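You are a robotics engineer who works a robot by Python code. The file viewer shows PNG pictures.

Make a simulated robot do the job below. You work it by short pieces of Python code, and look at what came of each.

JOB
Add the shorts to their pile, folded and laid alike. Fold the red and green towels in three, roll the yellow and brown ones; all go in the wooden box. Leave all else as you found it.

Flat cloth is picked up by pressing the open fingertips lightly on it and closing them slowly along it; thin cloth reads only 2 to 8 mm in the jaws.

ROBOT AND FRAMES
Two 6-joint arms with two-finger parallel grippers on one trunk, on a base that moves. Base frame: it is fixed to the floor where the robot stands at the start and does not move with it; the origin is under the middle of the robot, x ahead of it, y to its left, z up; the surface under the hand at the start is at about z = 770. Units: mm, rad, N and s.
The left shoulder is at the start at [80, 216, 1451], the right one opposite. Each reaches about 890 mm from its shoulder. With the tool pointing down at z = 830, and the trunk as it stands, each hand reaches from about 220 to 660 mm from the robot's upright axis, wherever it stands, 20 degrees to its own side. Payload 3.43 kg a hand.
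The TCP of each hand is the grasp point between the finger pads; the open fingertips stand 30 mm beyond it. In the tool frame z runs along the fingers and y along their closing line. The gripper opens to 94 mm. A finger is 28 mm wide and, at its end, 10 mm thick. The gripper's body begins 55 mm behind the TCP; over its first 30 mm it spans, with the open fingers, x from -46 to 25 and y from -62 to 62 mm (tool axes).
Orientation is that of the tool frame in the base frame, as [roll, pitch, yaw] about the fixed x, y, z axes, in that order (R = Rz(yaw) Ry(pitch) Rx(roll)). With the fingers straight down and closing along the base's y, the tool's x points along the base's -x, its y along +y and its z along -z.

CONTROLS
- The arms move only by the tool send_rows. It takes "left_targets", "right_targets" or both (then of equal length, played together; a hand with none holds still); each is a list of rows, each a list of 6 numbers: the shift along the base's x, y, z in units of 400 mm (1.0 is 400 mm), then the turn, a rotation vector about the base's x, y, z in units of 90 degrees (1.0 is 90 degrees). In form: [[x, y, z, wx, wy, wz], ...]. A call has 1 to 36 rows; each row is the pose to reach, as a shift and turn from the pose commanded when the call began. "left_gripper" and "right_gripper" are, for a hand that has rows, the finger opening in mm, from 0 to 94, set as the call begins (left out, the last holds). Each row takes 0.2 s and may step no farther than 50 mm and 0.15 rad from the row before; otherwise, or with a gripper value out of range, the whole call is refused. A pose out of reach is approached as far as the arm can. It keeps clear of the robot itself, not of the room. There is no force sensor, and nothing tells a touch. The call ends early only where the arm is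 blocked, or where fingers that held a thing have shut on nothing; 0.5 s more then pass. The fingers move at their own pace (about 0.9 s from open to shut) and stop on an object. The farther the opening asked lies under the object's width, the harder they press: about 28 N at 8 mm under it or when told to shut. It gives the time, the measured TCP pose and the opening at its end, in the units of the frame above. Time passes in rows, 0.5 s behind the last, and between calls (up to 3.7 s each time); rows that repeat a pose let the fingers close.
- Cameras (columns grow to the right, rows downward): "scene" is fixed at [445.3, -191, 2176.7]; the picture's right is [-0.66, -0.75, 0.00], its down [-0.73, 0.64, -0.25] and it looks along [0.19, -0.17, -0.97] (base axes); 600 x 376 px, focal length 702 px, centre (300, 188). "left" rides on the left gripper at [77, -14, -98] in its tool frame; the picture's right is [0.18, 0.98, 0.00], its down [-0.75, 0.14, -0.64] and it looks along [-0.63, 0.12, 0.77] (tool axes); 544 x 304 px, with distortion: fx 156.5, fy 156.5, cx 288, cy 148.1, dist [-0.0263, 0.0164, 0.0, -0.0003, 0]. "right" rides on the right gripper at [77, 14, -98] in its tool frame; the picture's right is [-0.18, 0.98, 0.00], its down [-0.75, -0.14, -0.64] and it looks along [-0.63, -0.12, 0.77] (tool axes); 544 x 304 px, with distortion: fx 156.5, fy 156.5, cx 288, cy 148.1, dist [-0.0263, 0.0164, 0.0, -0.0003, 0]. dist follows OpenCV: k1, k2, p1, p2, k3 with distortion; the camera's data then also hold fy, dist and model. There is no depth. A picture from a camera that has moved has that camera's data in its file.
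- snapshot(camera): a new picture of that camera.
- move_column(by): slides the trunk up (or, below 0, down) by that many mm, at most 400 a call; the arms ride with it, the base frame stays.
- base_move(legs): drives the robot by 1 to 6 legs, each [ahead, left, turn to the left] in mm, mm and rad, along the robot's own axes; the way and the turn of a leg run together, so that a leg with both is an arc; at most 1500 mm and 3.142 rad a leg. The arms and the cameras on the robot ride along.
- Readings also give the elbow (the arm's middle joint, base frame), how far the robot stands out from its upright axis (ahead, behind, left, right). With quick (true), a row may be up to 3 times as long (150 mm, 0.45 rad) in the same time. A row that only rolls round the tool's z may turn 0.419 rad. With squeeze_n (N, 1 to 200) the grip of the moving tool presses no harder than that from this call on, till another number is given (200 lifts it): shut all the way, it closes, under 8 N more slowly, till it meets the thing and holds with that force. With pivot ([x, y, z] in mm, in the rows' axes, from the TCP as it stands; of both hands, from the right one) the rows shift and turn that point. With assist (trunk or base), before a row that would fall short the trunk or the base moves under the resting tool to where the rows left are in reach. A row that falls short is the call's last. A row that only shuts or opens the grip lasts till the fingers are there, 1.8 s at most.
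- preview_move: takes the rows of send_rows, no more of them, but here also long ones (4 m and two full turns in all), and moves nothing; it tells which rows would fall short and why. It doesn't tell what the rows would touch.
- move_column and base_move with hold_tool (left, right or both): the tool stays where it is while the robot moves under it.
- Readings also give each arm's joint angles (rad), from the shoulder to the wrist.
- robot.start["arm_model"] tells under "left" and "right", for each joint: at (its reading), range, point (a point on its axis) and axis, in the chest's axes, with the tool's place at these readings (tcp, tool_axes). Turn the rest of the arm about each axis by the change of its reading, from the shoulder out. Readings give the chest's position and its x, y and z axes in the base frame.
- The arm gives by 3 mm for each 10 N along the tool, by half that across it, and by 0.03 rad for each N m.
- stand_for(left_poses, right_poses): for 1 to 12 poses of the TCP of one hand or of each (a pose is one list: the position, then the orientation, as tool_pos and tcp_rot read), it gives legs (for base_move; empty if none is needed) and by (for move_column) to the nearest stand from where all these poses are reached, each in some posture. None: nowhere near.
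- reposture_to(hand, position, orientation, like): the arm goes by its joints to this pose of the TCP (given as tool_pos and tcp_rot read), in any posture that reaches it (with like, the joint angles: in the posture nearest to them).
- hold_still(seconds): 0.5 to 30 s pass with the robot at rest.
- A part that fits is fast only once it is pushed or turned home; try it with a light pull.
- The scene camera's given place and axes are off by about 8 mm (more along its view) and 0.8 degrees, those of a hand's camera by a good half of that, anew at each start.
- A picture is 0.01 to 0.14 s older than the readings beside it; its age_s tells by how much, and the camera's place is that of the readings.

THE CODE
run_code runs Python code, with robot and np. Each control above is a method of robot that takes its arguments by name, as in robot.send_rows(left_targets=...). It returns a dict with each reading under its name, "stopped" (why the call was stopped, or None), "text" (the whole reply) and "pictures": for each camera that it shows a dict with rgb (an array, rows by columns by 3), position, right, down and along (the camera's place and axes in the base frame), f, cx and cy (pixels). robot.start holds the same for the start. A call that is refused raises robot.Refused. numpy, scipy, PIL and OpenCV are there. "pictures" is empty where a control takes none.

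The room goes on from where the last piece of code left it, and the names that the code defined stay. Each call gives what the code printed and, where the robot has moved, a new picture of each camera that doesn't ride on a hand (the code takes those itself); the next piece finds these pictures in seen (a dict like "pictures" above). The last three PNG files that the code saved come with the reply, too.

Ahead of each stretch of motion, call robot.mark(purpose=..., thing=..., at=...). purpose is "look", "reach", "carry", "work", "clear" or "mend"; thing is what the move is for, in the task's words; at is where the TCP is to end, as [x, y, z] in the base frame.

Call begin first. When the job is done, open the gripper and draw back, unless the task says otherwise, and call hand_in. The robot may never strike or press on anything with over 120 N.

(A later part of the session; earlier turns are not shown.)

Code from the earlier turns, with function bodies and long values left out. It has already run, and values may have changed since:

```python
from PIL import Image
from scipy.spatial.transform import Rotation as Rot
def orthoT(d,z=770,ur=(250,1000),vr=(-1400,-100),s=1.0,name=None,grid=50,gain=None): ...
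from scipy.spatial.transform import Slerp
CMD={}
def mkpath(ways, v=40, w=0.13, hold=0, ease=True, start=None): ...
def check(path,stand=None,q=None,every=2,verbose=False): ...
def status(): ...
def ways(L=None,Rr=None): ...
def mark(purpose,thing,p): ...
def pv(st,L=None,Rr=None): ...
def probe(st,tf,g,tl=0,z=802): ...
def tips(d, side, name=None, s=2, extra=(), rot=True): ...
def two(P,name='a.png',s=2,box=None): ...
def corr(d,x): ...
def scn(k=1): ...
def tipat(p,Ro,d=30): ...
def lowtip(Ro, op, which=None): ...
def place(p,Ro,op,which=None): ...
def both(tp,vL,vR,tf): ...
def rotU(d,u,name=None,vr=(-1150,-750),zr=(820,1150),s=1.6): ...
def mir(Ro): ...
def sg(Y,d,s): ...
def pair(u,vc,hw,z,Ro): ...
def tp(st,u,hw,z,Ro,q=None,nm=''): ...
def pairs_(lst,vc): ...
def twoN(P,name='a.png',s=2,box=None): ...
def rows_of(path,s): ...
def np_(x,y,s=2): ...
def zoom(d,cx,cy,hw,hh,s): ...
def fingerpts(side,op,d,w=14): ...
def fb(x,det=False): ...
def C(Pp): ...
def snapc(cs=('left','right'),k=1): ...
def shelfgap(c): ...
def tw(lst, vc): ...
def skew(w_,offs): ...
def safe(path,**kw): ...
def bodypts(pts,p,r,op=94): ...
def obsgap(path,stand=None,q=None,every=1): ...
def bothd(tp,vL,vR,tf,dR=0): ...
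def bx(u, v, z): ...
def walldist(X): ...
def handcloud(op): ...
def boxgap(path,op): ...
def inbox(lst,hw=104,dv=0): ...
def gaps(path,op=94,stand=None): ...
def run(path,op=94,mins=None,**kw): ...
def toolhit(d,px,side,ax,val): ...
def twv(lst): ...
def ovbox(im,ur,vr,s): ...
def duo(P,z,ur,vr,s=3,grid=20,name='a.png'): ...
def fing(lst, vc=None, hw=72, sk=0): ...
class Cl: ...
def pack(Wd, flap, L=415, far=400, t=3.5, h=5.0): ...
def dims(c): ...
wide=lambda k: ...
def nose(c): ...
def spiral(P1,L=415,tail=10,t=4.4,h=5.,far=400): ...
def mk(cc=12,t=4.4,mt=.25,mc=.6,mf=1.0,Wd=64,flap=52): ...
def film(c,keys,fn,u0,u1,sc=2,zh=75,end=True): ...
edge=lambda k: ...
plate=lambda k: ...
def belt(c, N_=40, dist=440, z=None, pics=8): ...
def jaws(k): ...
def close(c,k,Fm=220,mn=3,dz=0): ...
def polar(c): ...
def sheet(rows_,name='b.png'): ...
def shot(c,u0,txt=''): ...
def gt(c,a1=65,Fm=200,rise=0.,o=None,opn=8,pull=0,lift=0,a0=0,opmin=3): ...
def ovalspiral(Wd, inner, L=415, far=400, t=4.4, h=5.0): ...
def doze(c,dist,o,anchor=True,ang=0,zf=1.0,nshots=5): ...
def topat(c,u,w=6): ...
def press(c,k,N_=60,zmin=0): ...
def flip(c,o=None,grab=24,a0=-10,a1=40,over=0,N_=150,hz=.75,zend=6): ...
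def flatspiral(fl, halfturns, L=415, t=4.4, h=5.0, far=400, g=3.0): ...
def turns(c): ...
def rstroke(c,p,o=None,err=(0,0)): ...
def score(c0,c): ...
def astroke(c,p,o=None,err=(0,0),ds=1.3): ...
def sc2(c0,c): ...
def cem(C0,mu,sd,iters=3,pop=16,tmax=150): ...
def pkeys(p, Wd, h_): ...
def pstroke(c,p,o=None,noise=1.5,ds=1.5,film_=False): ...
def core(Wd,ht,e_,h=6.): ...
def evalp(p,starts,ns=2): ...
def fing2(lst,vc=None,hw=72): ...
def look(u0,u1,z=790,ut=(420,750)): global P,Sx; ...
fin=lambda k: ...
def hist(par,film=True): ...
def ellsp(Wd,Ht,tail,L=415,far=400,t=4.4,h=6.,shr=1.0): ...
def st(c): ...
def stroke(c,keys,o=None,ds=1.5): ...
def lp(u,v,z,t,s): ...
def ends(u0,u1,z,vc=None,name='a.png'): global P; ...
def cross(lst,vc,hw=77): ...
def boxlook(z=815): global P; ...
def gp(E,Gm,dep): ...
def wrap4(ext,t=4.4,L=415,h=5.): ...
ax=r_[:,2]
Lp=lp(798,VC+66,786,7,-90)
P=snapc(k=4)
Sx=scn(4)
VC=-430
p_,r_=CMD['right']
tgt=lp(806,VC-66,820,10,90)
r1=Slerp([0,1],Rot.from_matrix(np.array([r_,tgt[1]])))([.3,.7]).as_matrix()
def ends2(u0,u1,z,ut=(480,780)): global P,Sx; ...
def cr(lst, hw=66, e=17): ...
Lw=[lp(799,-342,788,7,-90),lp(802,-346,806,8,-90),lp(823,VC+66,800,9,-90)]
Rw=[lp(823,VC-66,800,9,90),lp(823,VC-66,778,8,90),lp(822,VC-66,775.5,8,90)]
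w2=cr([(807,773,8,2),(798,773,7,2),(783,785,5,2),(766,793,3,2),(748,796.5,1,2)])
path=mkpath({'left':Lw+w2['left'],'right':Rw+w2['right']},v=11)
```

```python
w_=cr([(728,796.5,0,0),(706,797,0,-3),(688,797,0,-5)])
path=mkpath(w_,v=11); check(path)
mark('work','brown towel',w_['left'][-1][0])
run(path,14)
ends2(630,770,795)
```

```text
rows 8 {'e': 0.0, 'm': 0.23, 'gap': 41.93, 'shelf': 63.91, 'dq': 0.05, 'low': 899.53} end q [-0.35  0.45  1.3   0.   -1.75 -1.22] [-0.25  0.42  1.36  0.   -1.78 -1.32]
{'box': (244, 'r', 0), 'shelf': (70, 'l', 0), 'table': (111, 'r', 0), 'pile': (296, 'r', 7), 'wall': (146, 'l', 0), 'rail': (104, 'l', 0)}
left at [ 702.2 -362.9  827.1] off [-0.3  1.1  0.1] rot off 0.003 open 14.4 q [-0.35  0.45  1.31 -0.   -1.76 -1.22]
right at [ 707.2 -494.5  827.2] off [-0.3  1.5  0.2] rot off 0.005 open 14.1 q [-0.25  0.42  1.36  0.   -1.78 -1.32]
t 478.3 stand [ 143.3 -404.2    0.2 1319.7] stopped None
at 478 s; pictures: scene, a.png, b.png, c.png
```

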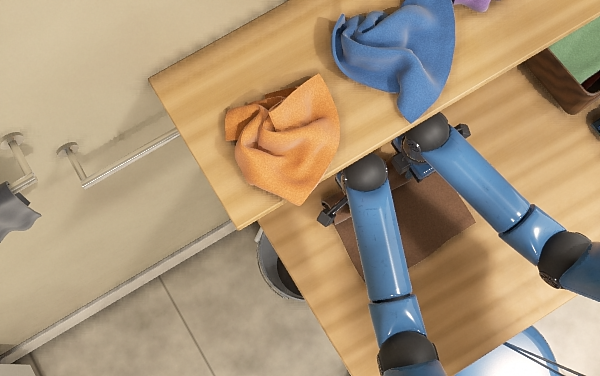

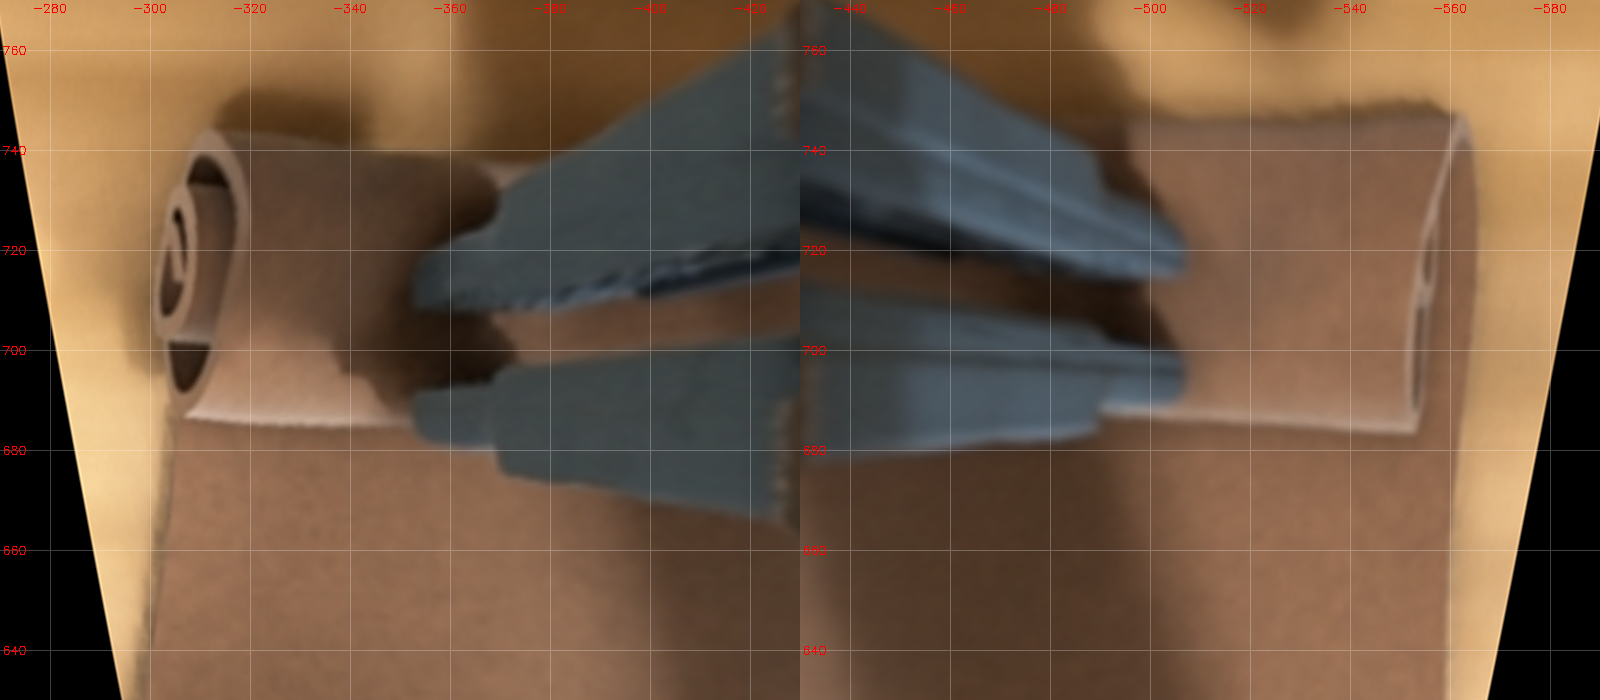

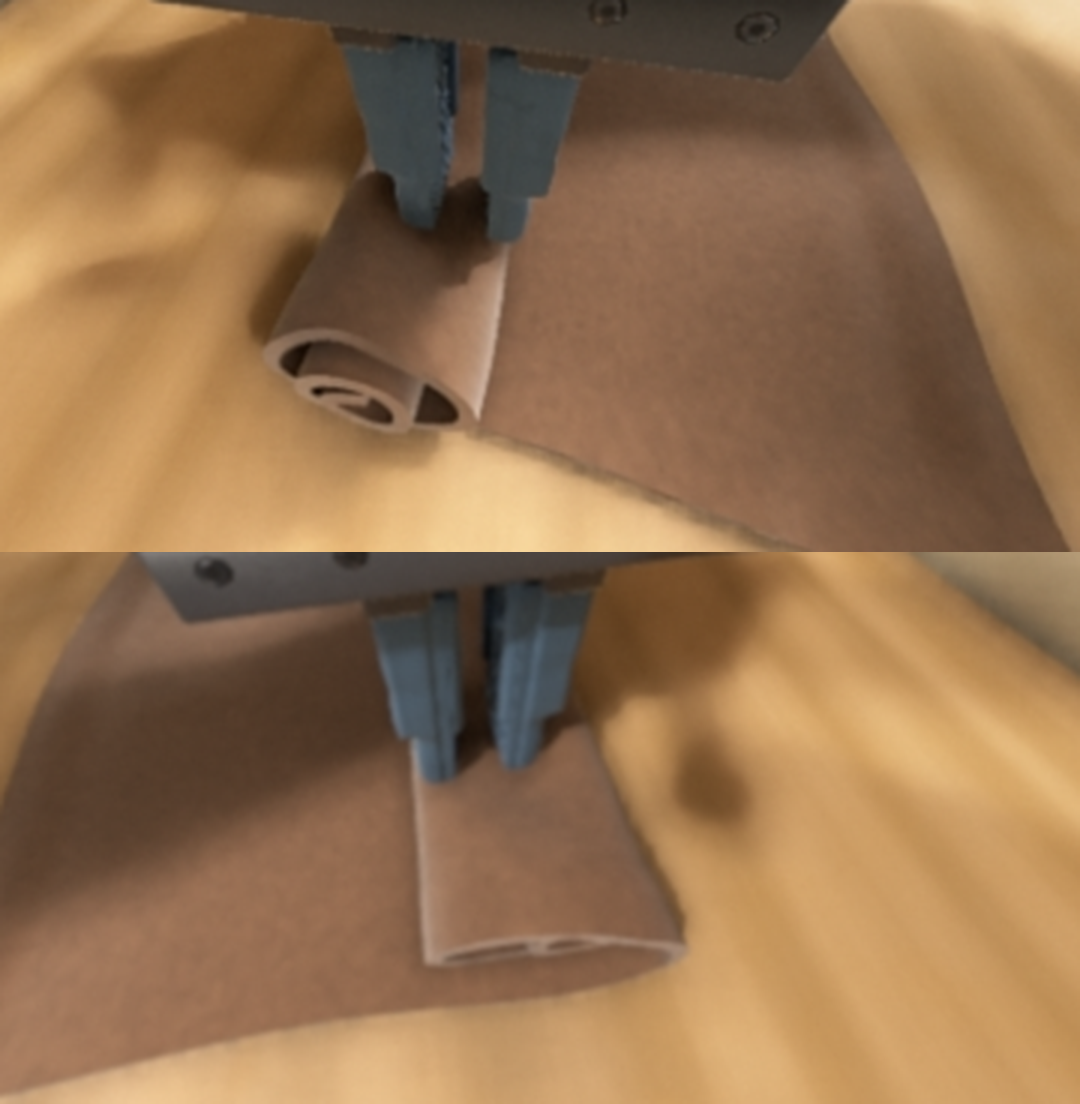

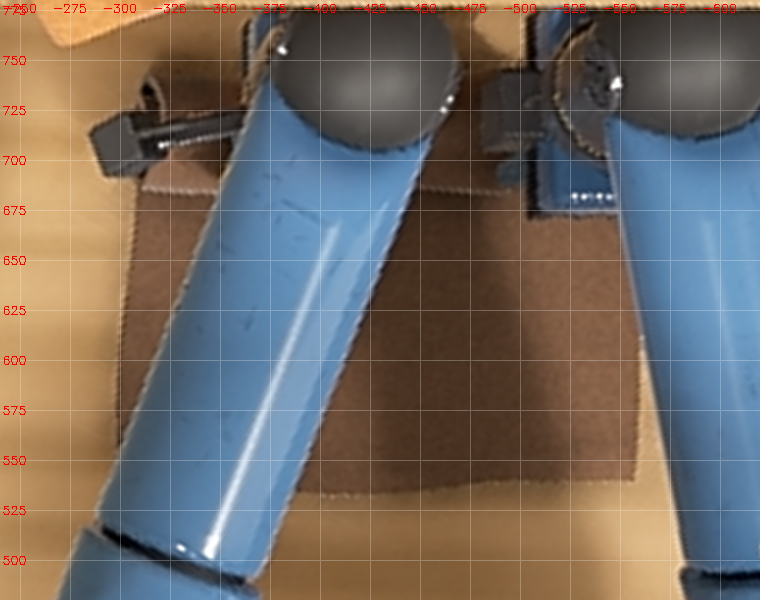

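```python
def rehook(farL,farR,top=818,lag=4,tl=3):
    out={}
    for s,f in(('left',farL),('right',farR)):
        u0=tipat(CMD[s][0],CMD[s][1],-30)[0]-17
        w_=cr([(u0+2,top-6,tl,0),((u0+f)/2+4,top,tl+1,0),(f+4,top-9,tl+1,0),(f+6,790,tl,0),(f+4,773,tl,0)])
        out[s]=mkpath({s:w_[s]},v=19)[s]
    L=out['left']; Rr=[CMD['right']]*lag+out['right']; N_=max(len(L),len(Rr))
    return {'left':L+[L[-1]]*(N_-len(L)),'right':Rr+[Rr[-1]]*(N_-len(Rr))}
path=rehook(748,753,lag=6); check(path)
mark('work','brown towel',path['left'][-1][0])
run(path,14)
ends2(650,790,790)
```

```text
rows 14 {'e': 0.0, 'm': 0.22, 'gap': 42.02, 'shelf': 46.45, 'dq': 0.11, 'low': 876.71} end q [-0.32  0.64  0.92 -0.02 -1.5  -1.25] [-0.22  0.6   0.99 -0.01 -1.54 -1.34]
{'box': (240, 'r', 13), 'shelf': (48, 'l', 2), 'table': (86, 'r', 13), 'pile': (296, 'r', 0), 'wall': (135, 'r', 11), 'rail': (100, 'r', 10)}
left at [ 767.8 -362.8  806.8] off [0.4 1.2 3. ] rot off 0.004 open 14.1 q [-0.32  0.64  0.93 -0.02 -1.51 -1.26]
right at [ 772.5 -494.   806.4] off [0.1 2.  2.6] rot off 0.005 open 14.1 q [-0.22  0.6   0.99 -0.01 -1.54 -1.34]
t 481.7 stand [ 142.6 -404.1    0.2 1319.8] stopped None
at 482 s; pictures: scene, a.png, b.png, c.png
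```

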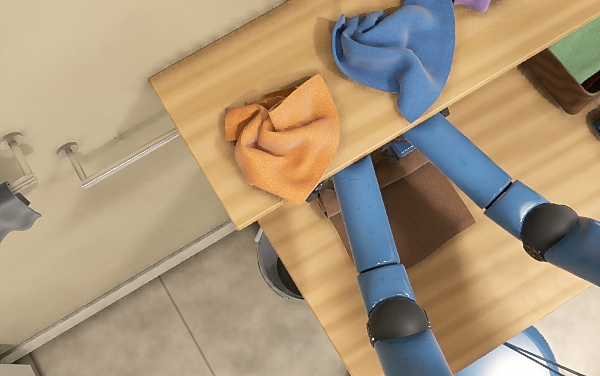

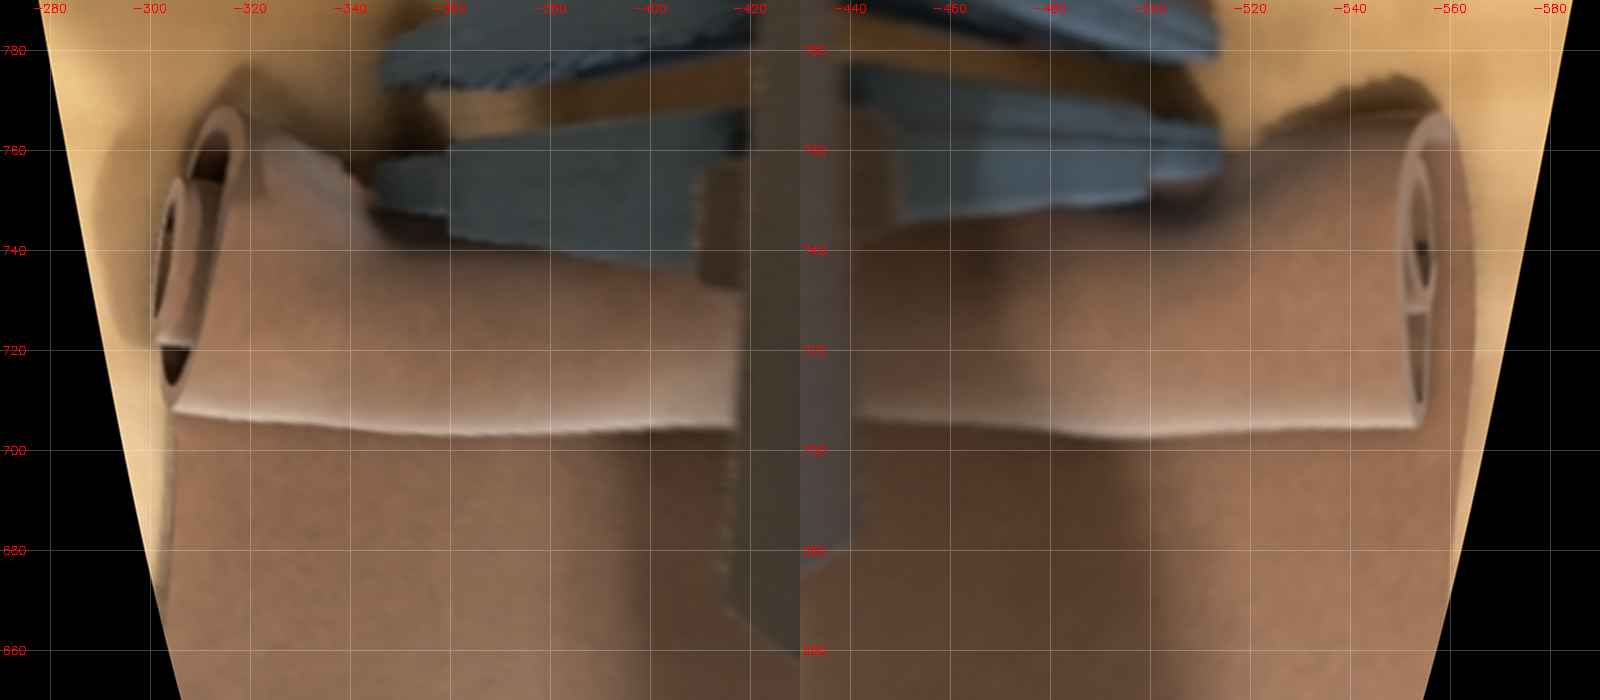

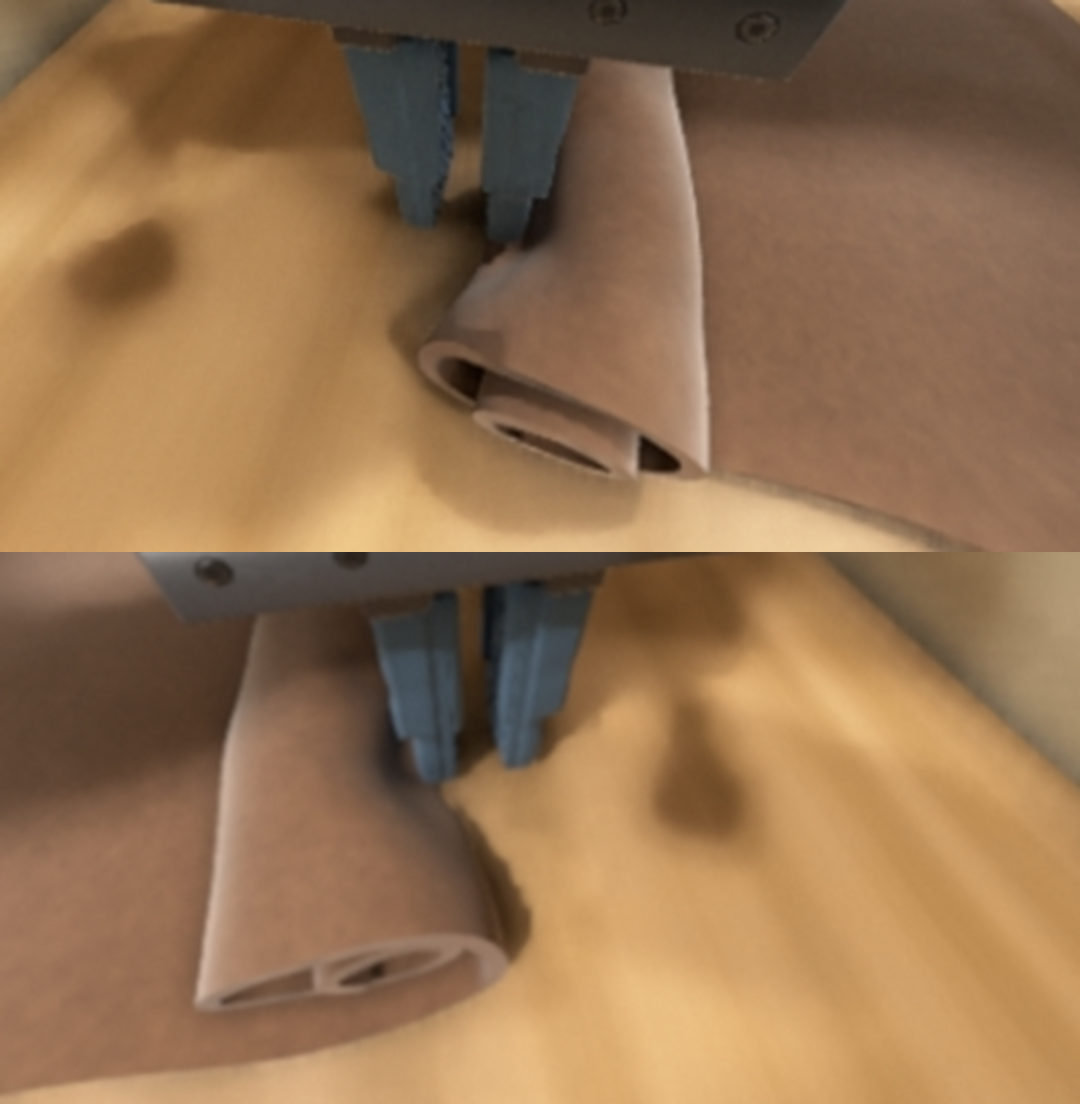

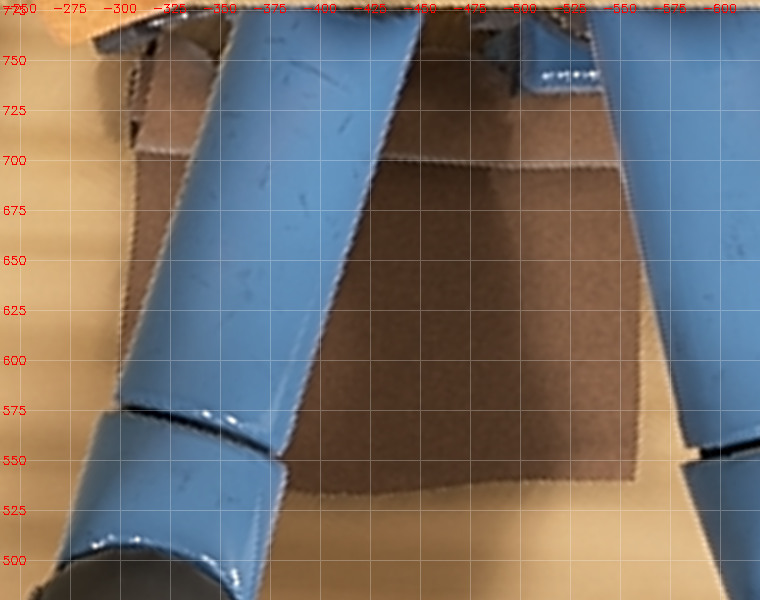

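```python
w_=cr([(754,783,3,-4),(744,791,2,-4),(728,797,1,-3),(708,799.5,0,-2),(690,800,0,-2)])
path=mkpath(w_,v=10); check(path)
mark('work','brown towel',w_['left'][-1][0])
run(path,14)
ends2(630,770,795)
```

```text
rows 10 {'e': 0.0, 'm': 0.23, 'gap': 41.94, 'shelf': 65.0, 'dq': 0.05, 'low': 882.08} end q [-0.35  0.47  1.29  0.   -1.76 -1.22] [-0.25  0.42  1.36  0.   -1.78 -1.32]
{'box': (241, 'r', 0), 'shelf': (67, 'l', 7), 'table': (91, 'r', 0), 'pile': (297, 'r', 9), 'wall': (137, 'r', 0), 'rail': (107, 'r', 1)}
left at [ 705.6 -362.2  829.7] off [-0.4  1.8 -0.3] rot off 0.004 open 14.2 q [-0.35  0.46  1.3   0.   -1.76 -1.23]
right at [ 708.2 -493.7  830.3] off [0.2 2.3 0.3] rot off 0.002 open 14.1 q [-0.25  0.42  1.37 -0.   -1.78 -1.32]
t 484.1 stand [ 143.6 -404.2    0.2 1319.7] stopped None
at 484 s; pictures: scene, a.png, b.png, c.png
```

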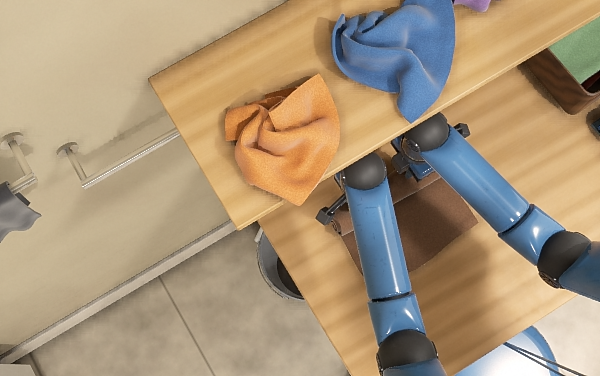

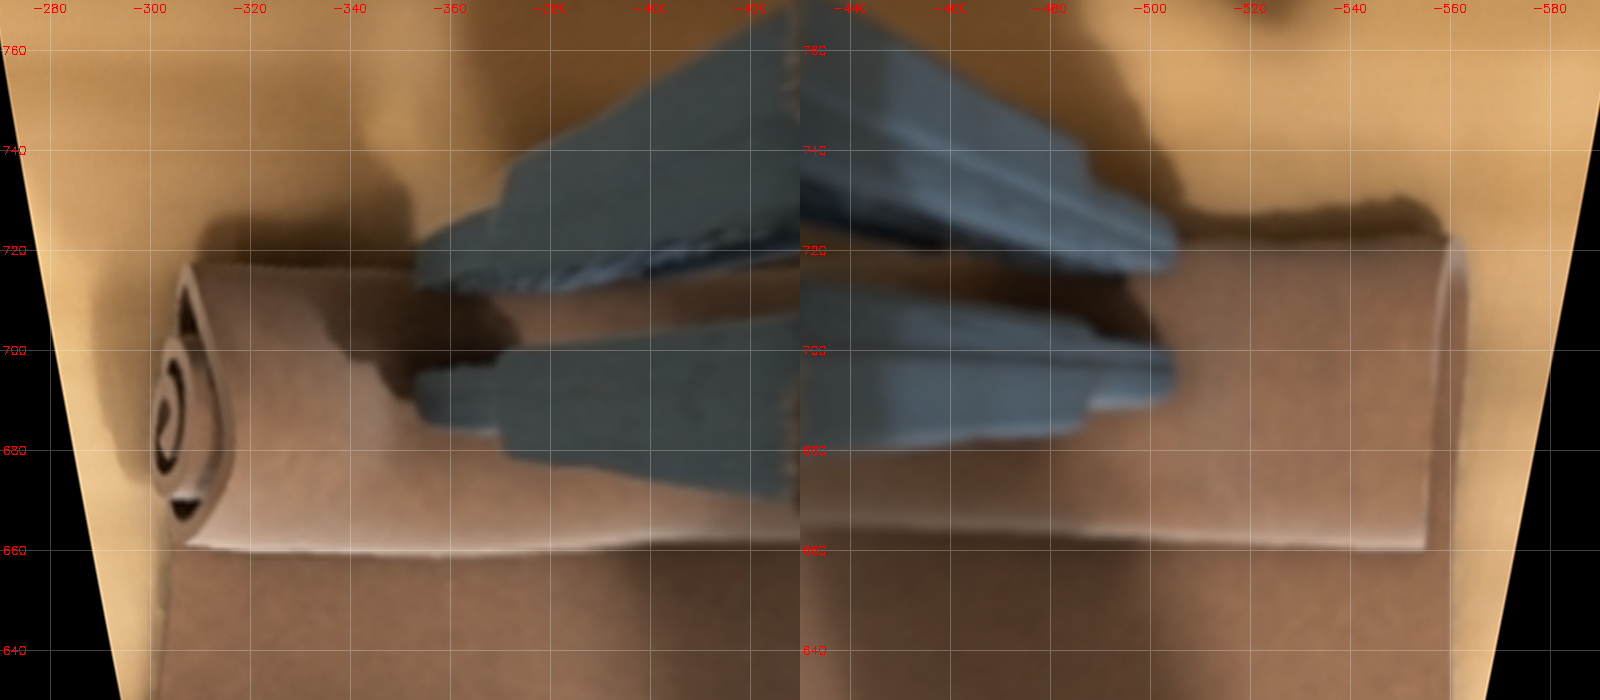

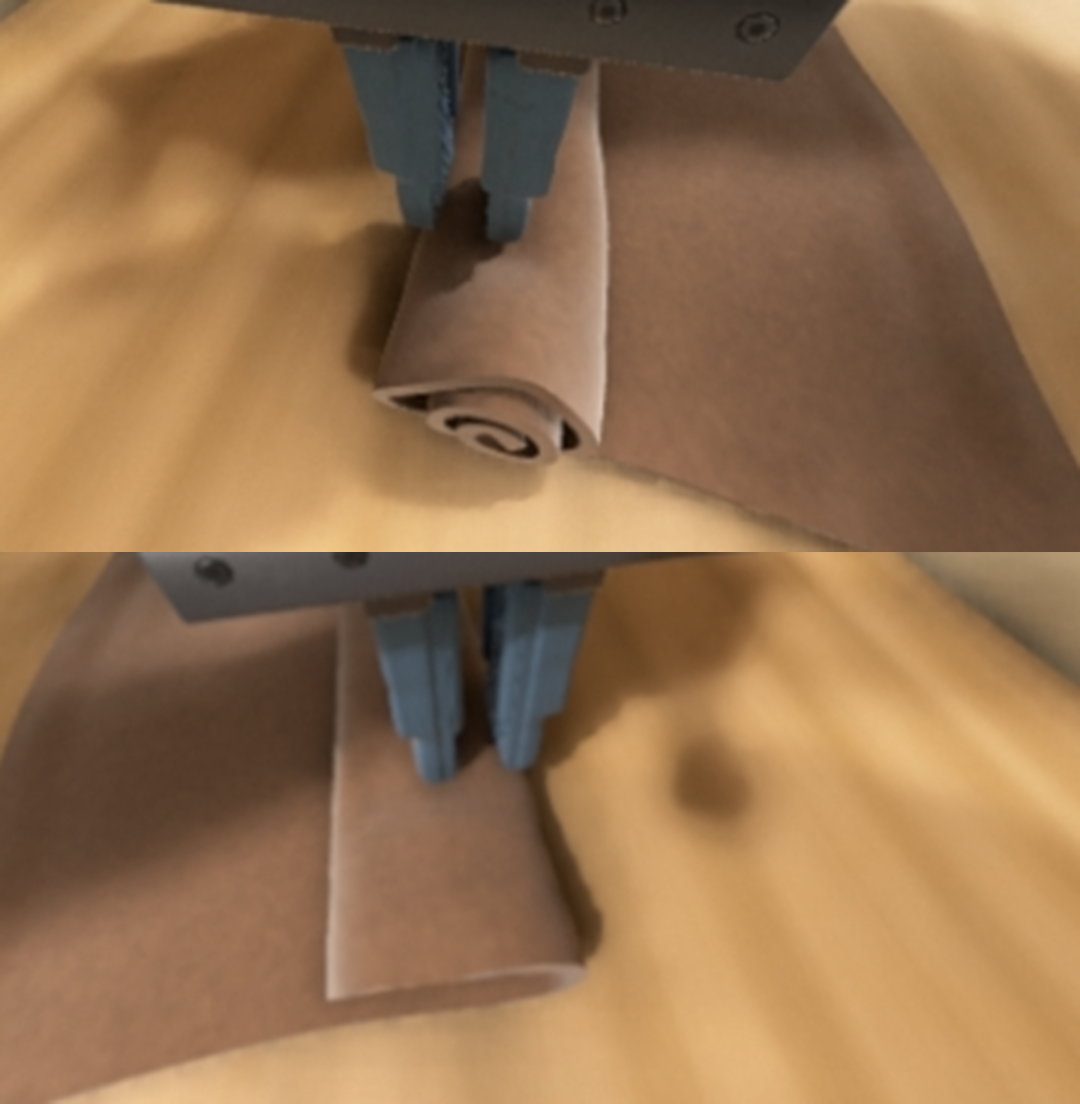

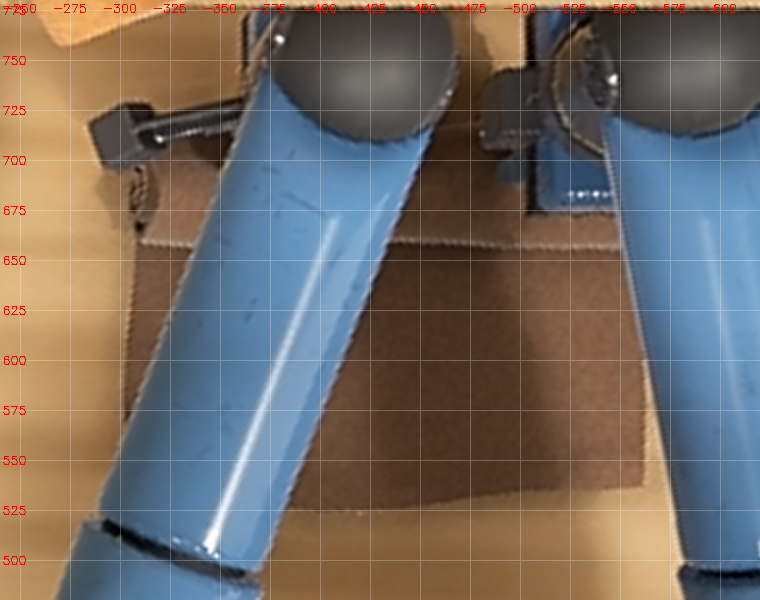

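```python
w_=cr([(668,801,0,-1),(644,801,0,0),(624,800.5,0,0)])
path=mkpath(w_,v=11); check(path)
mark('work','brown towel',w_['left'][-1][0])
run(path,14)
ends2(590,730,797,ut=(440,740))
```

```text
rows 8 {'e': 0.0, 'm': 0.13, 'gap': 41.92, 'shelf': 64.0, 'dq': 0.04, 'low': 903.36} end q [-0.4   0.29  1.56  0.   -1.85 -1.17] [-0.28  0.24  1.64  0.   -1.87 -1.28]
{'box': (248, 'r', 0), 'shelf': (66, 'l', 1), 'table': (115, 'l', 0), 'pile': (284, 'r', 7), 'wall': (204, 'r', 0), 'rail': (155, 'r', 0)}
left at [ 641.  -362.6  830.2] off [ 0.   1.4 -0.3] rot off 0.005 open 14.2 q [-0.4   0.28  1.57  0.   -1.85 -1.18]
right at [ 640.4 -494.   831.2] off [-0.6  2.   0.7] rot off 0.004 open 14.1 q [-0.29  0.24  1.64 -0.   -1.87 -1.28]
t 486.1 stand [ 143.5 -404.2    0.2 1319.7] stopped None
at 486 s; pictures: scene, a.png, b.png, c.png
```

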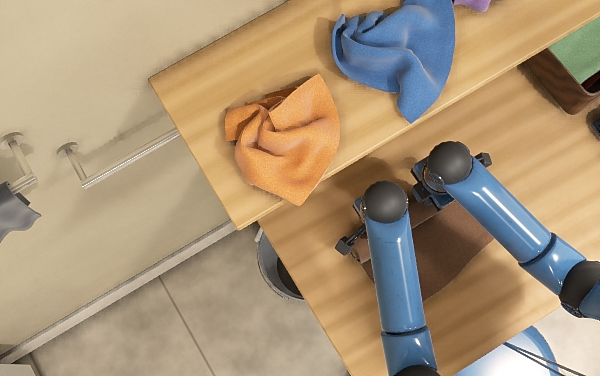

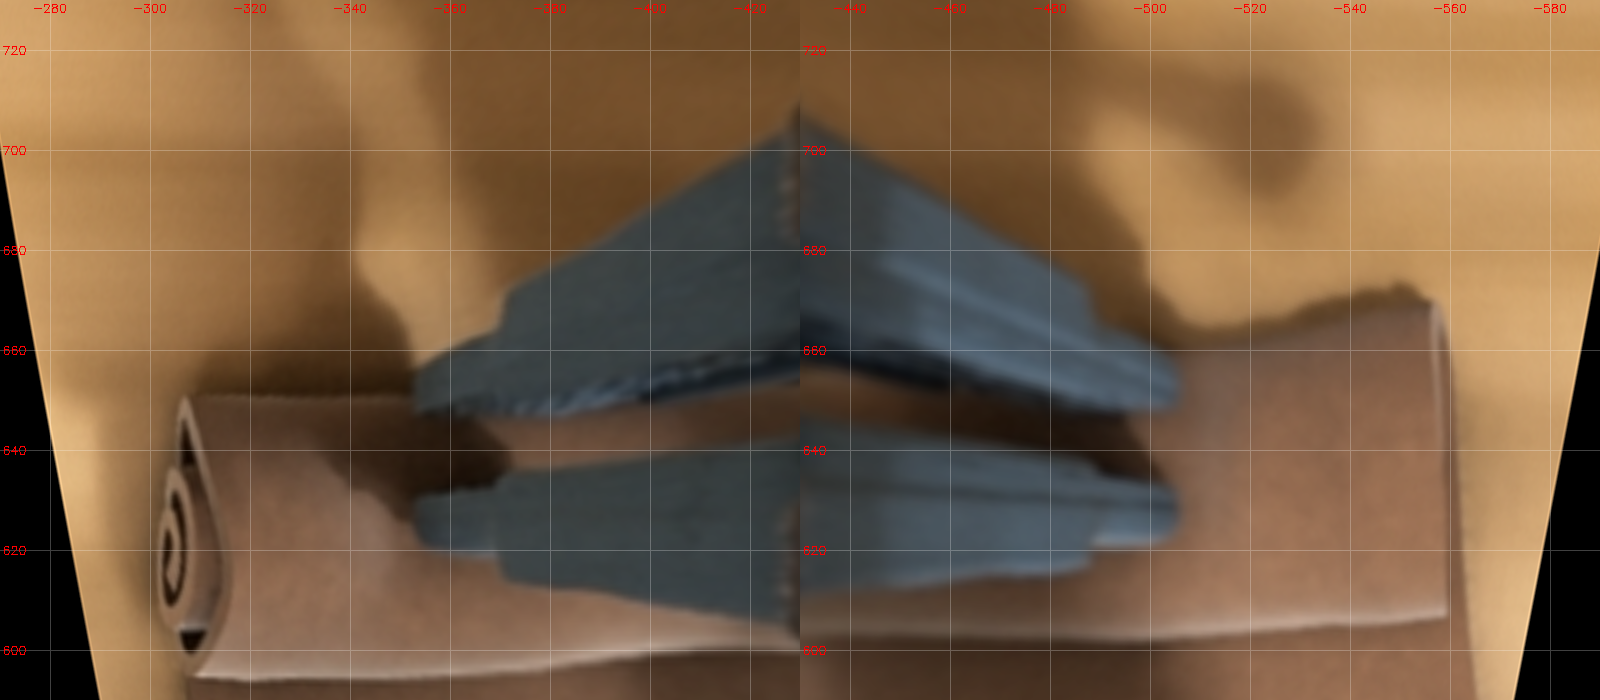

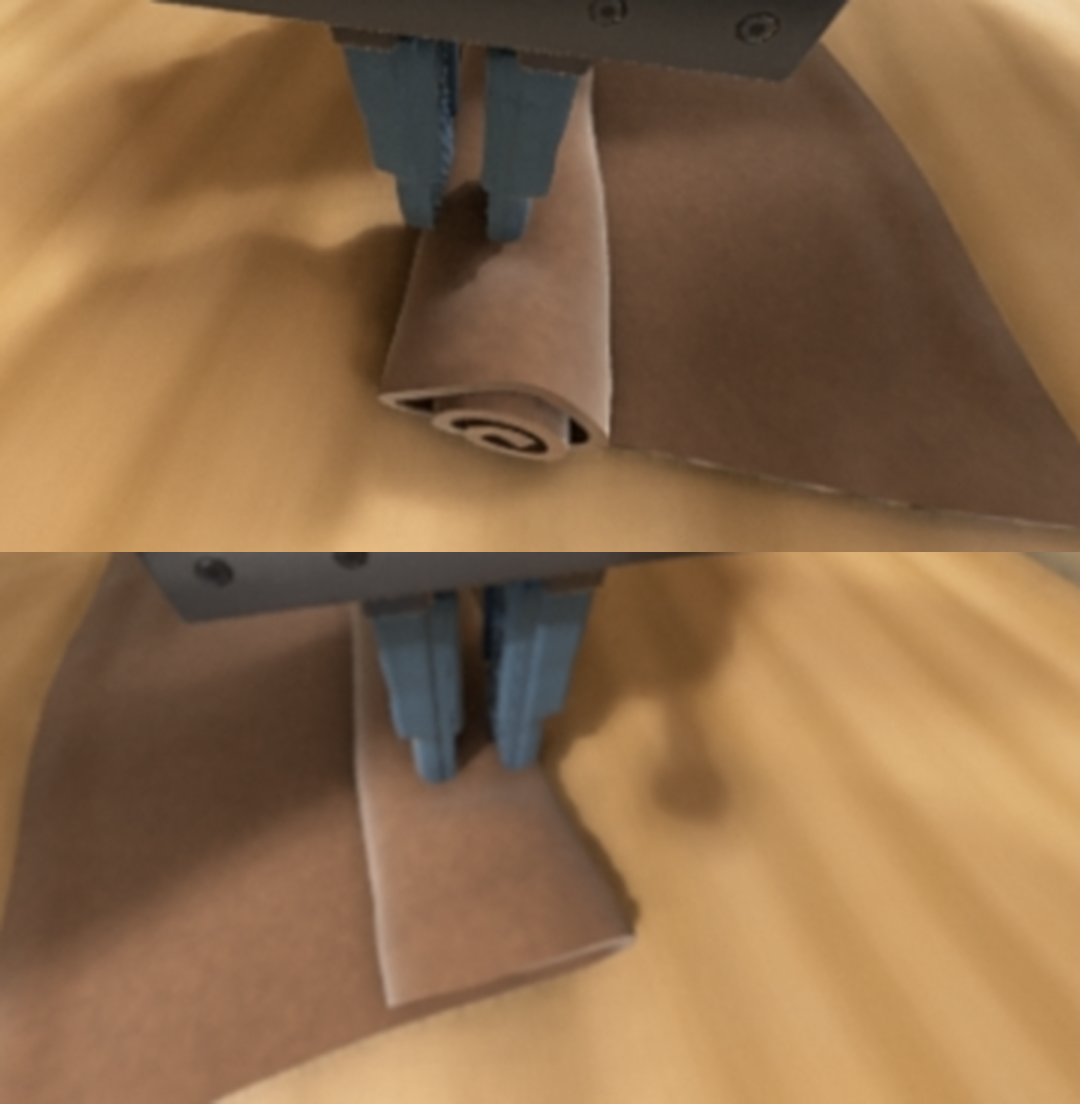

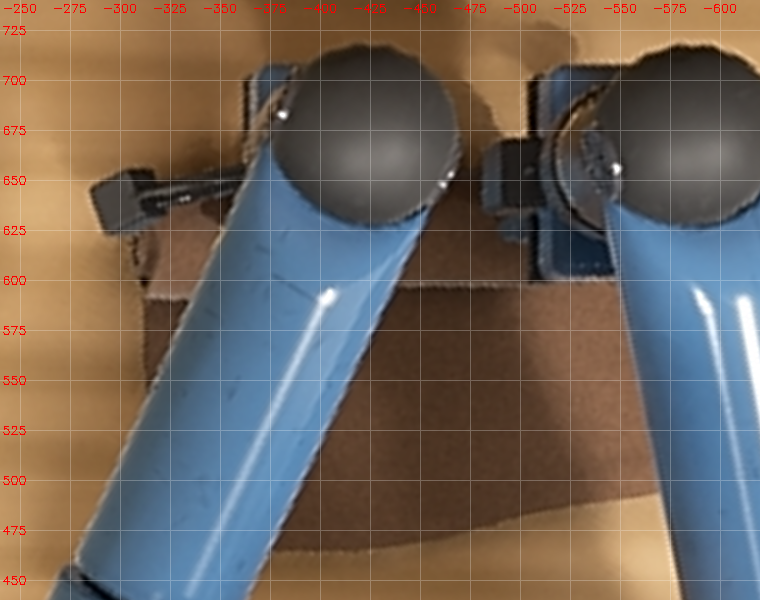

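```python
w_=cr([(617,803.3,0,1),(608,805,0,2),(598,805.8,0,3)])
path=mkpath(w_,v=7); check(path)
mark('work','brown towel',w_['left'][-1][0])
run(path,14)
ends2(560,700,800,ut=(420,720))
```

```text
rows 6 {'e': 0.0, 'm': 0.09, 'gap': 41.92, 'shelf': 71.63, 'dq': 0.02, 'low': 904.85} end q [-0.42  0.23  1.66  0.   -1.89 -1.15] [-0.3   0.17  1.75  0.   -1.91 -1.26]
{'box': (251, 'r', 0), 'shelf': (75, 'l', 0), 'table': (117, 'r', 0), 'pile': (284, 'r', 0), 'wall': (268, 'l', 0), 'rail': (216, 'l', 0)}
left at [ 616.5 -362.9  835.9] off [-0.   1.1  0.1] rot off 0.004 open 14.4 q [-0.42  0.22  1.67  0.   -1.89 -1.15]
right at [ 613.7 -494.   836. ] off [0.2 2.  0.2] rot off 0.002 open 14.1 q [-0.31  0.17  1.74 -0.   -1.91 -1.26]
t 487.6 stand [ 143.4 -404.3    0.2 1319.7] stopped None
at 488 s; pictures: scene, a.png, b.png, c.png
```

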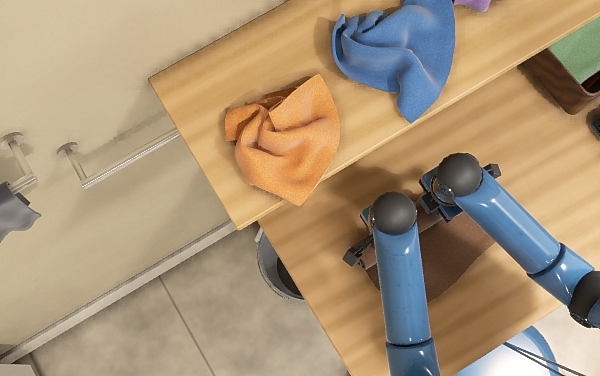

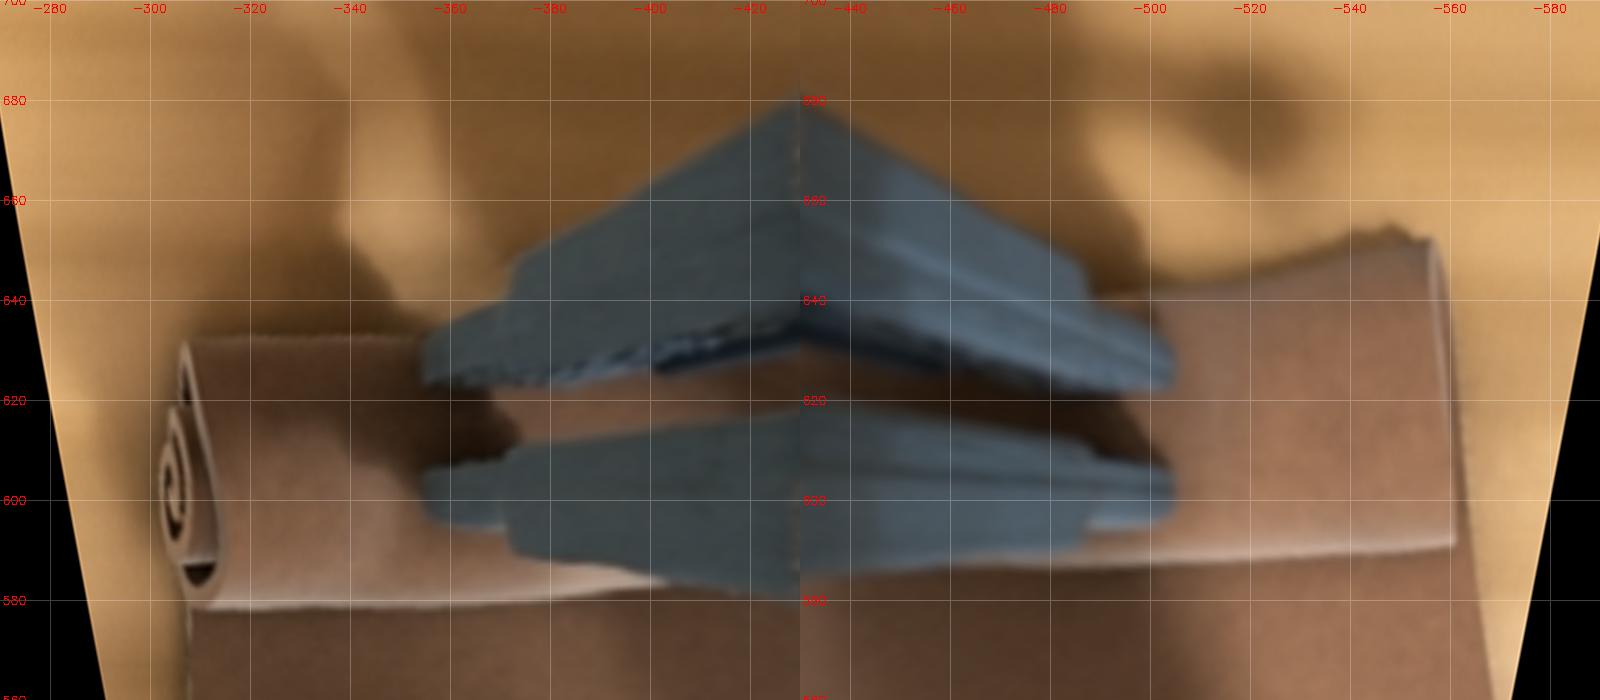

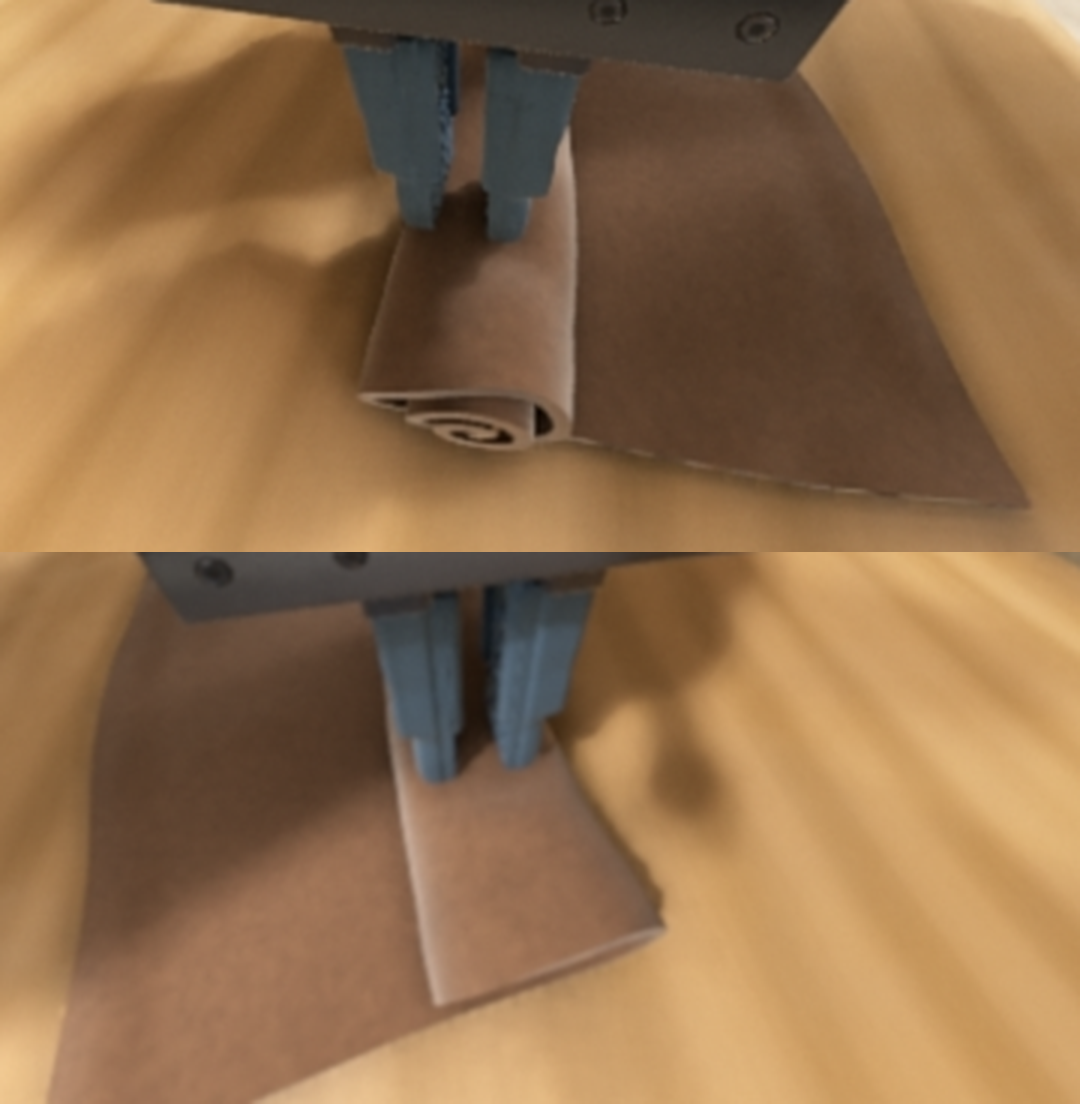

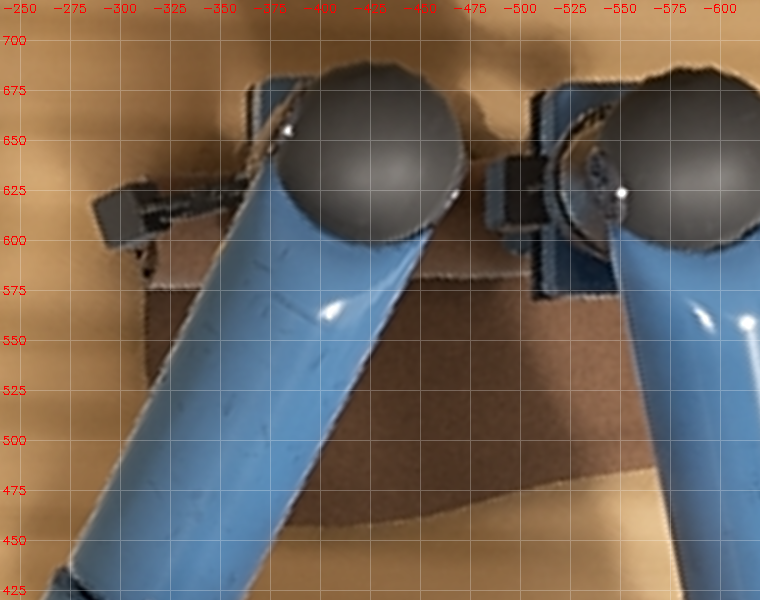

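```python
VC=-433
path=rehook(656,664,top=822,lag=5); check(path)
mark('work','brown towel',path['left'][-1][0])
run(path,14)
ends2(570,710,790,ut=(420,720))
```

```text
rows 13 {'e': 0.0, 'm': 0.09, 'gap': 39.57, 'shelf': 48.91, 'dq': 0.08, 'low': 876.71} end q [-0.39  0.35  1.39 -0.02 -1.69 -1.19] [-0.26  0.31  1.45 -0.01 -1.71 -1.31]
{'box': (242, 'r', 12), 'shelf': (52, 'r', 8), 'table': (86, 'r', 12), 'pile': (279, 'r', 12), 'wall': (224, 'r', 10), 'rail': (184, 'r', 10)}
left at [ 673.7 -365.6  804.6] off [-1.7  1.4  0.8] rot off 0.006 open 14.2 q [-0.39  0.34  1.4  -0.02 -1.69 -1.19]
right at [ 685.  -496.9  812.7] off [1.6 2.1 8.9] rot off 0.006 open 13.8 q [-0.26  0.32  1.46 -0.01 -1.72 -1.31]
t 490.6 stand [ 141.  -404.     0.2 1320. ] stopped None
at 491 s; pictures: scene, a.png, b.png, c.png
```

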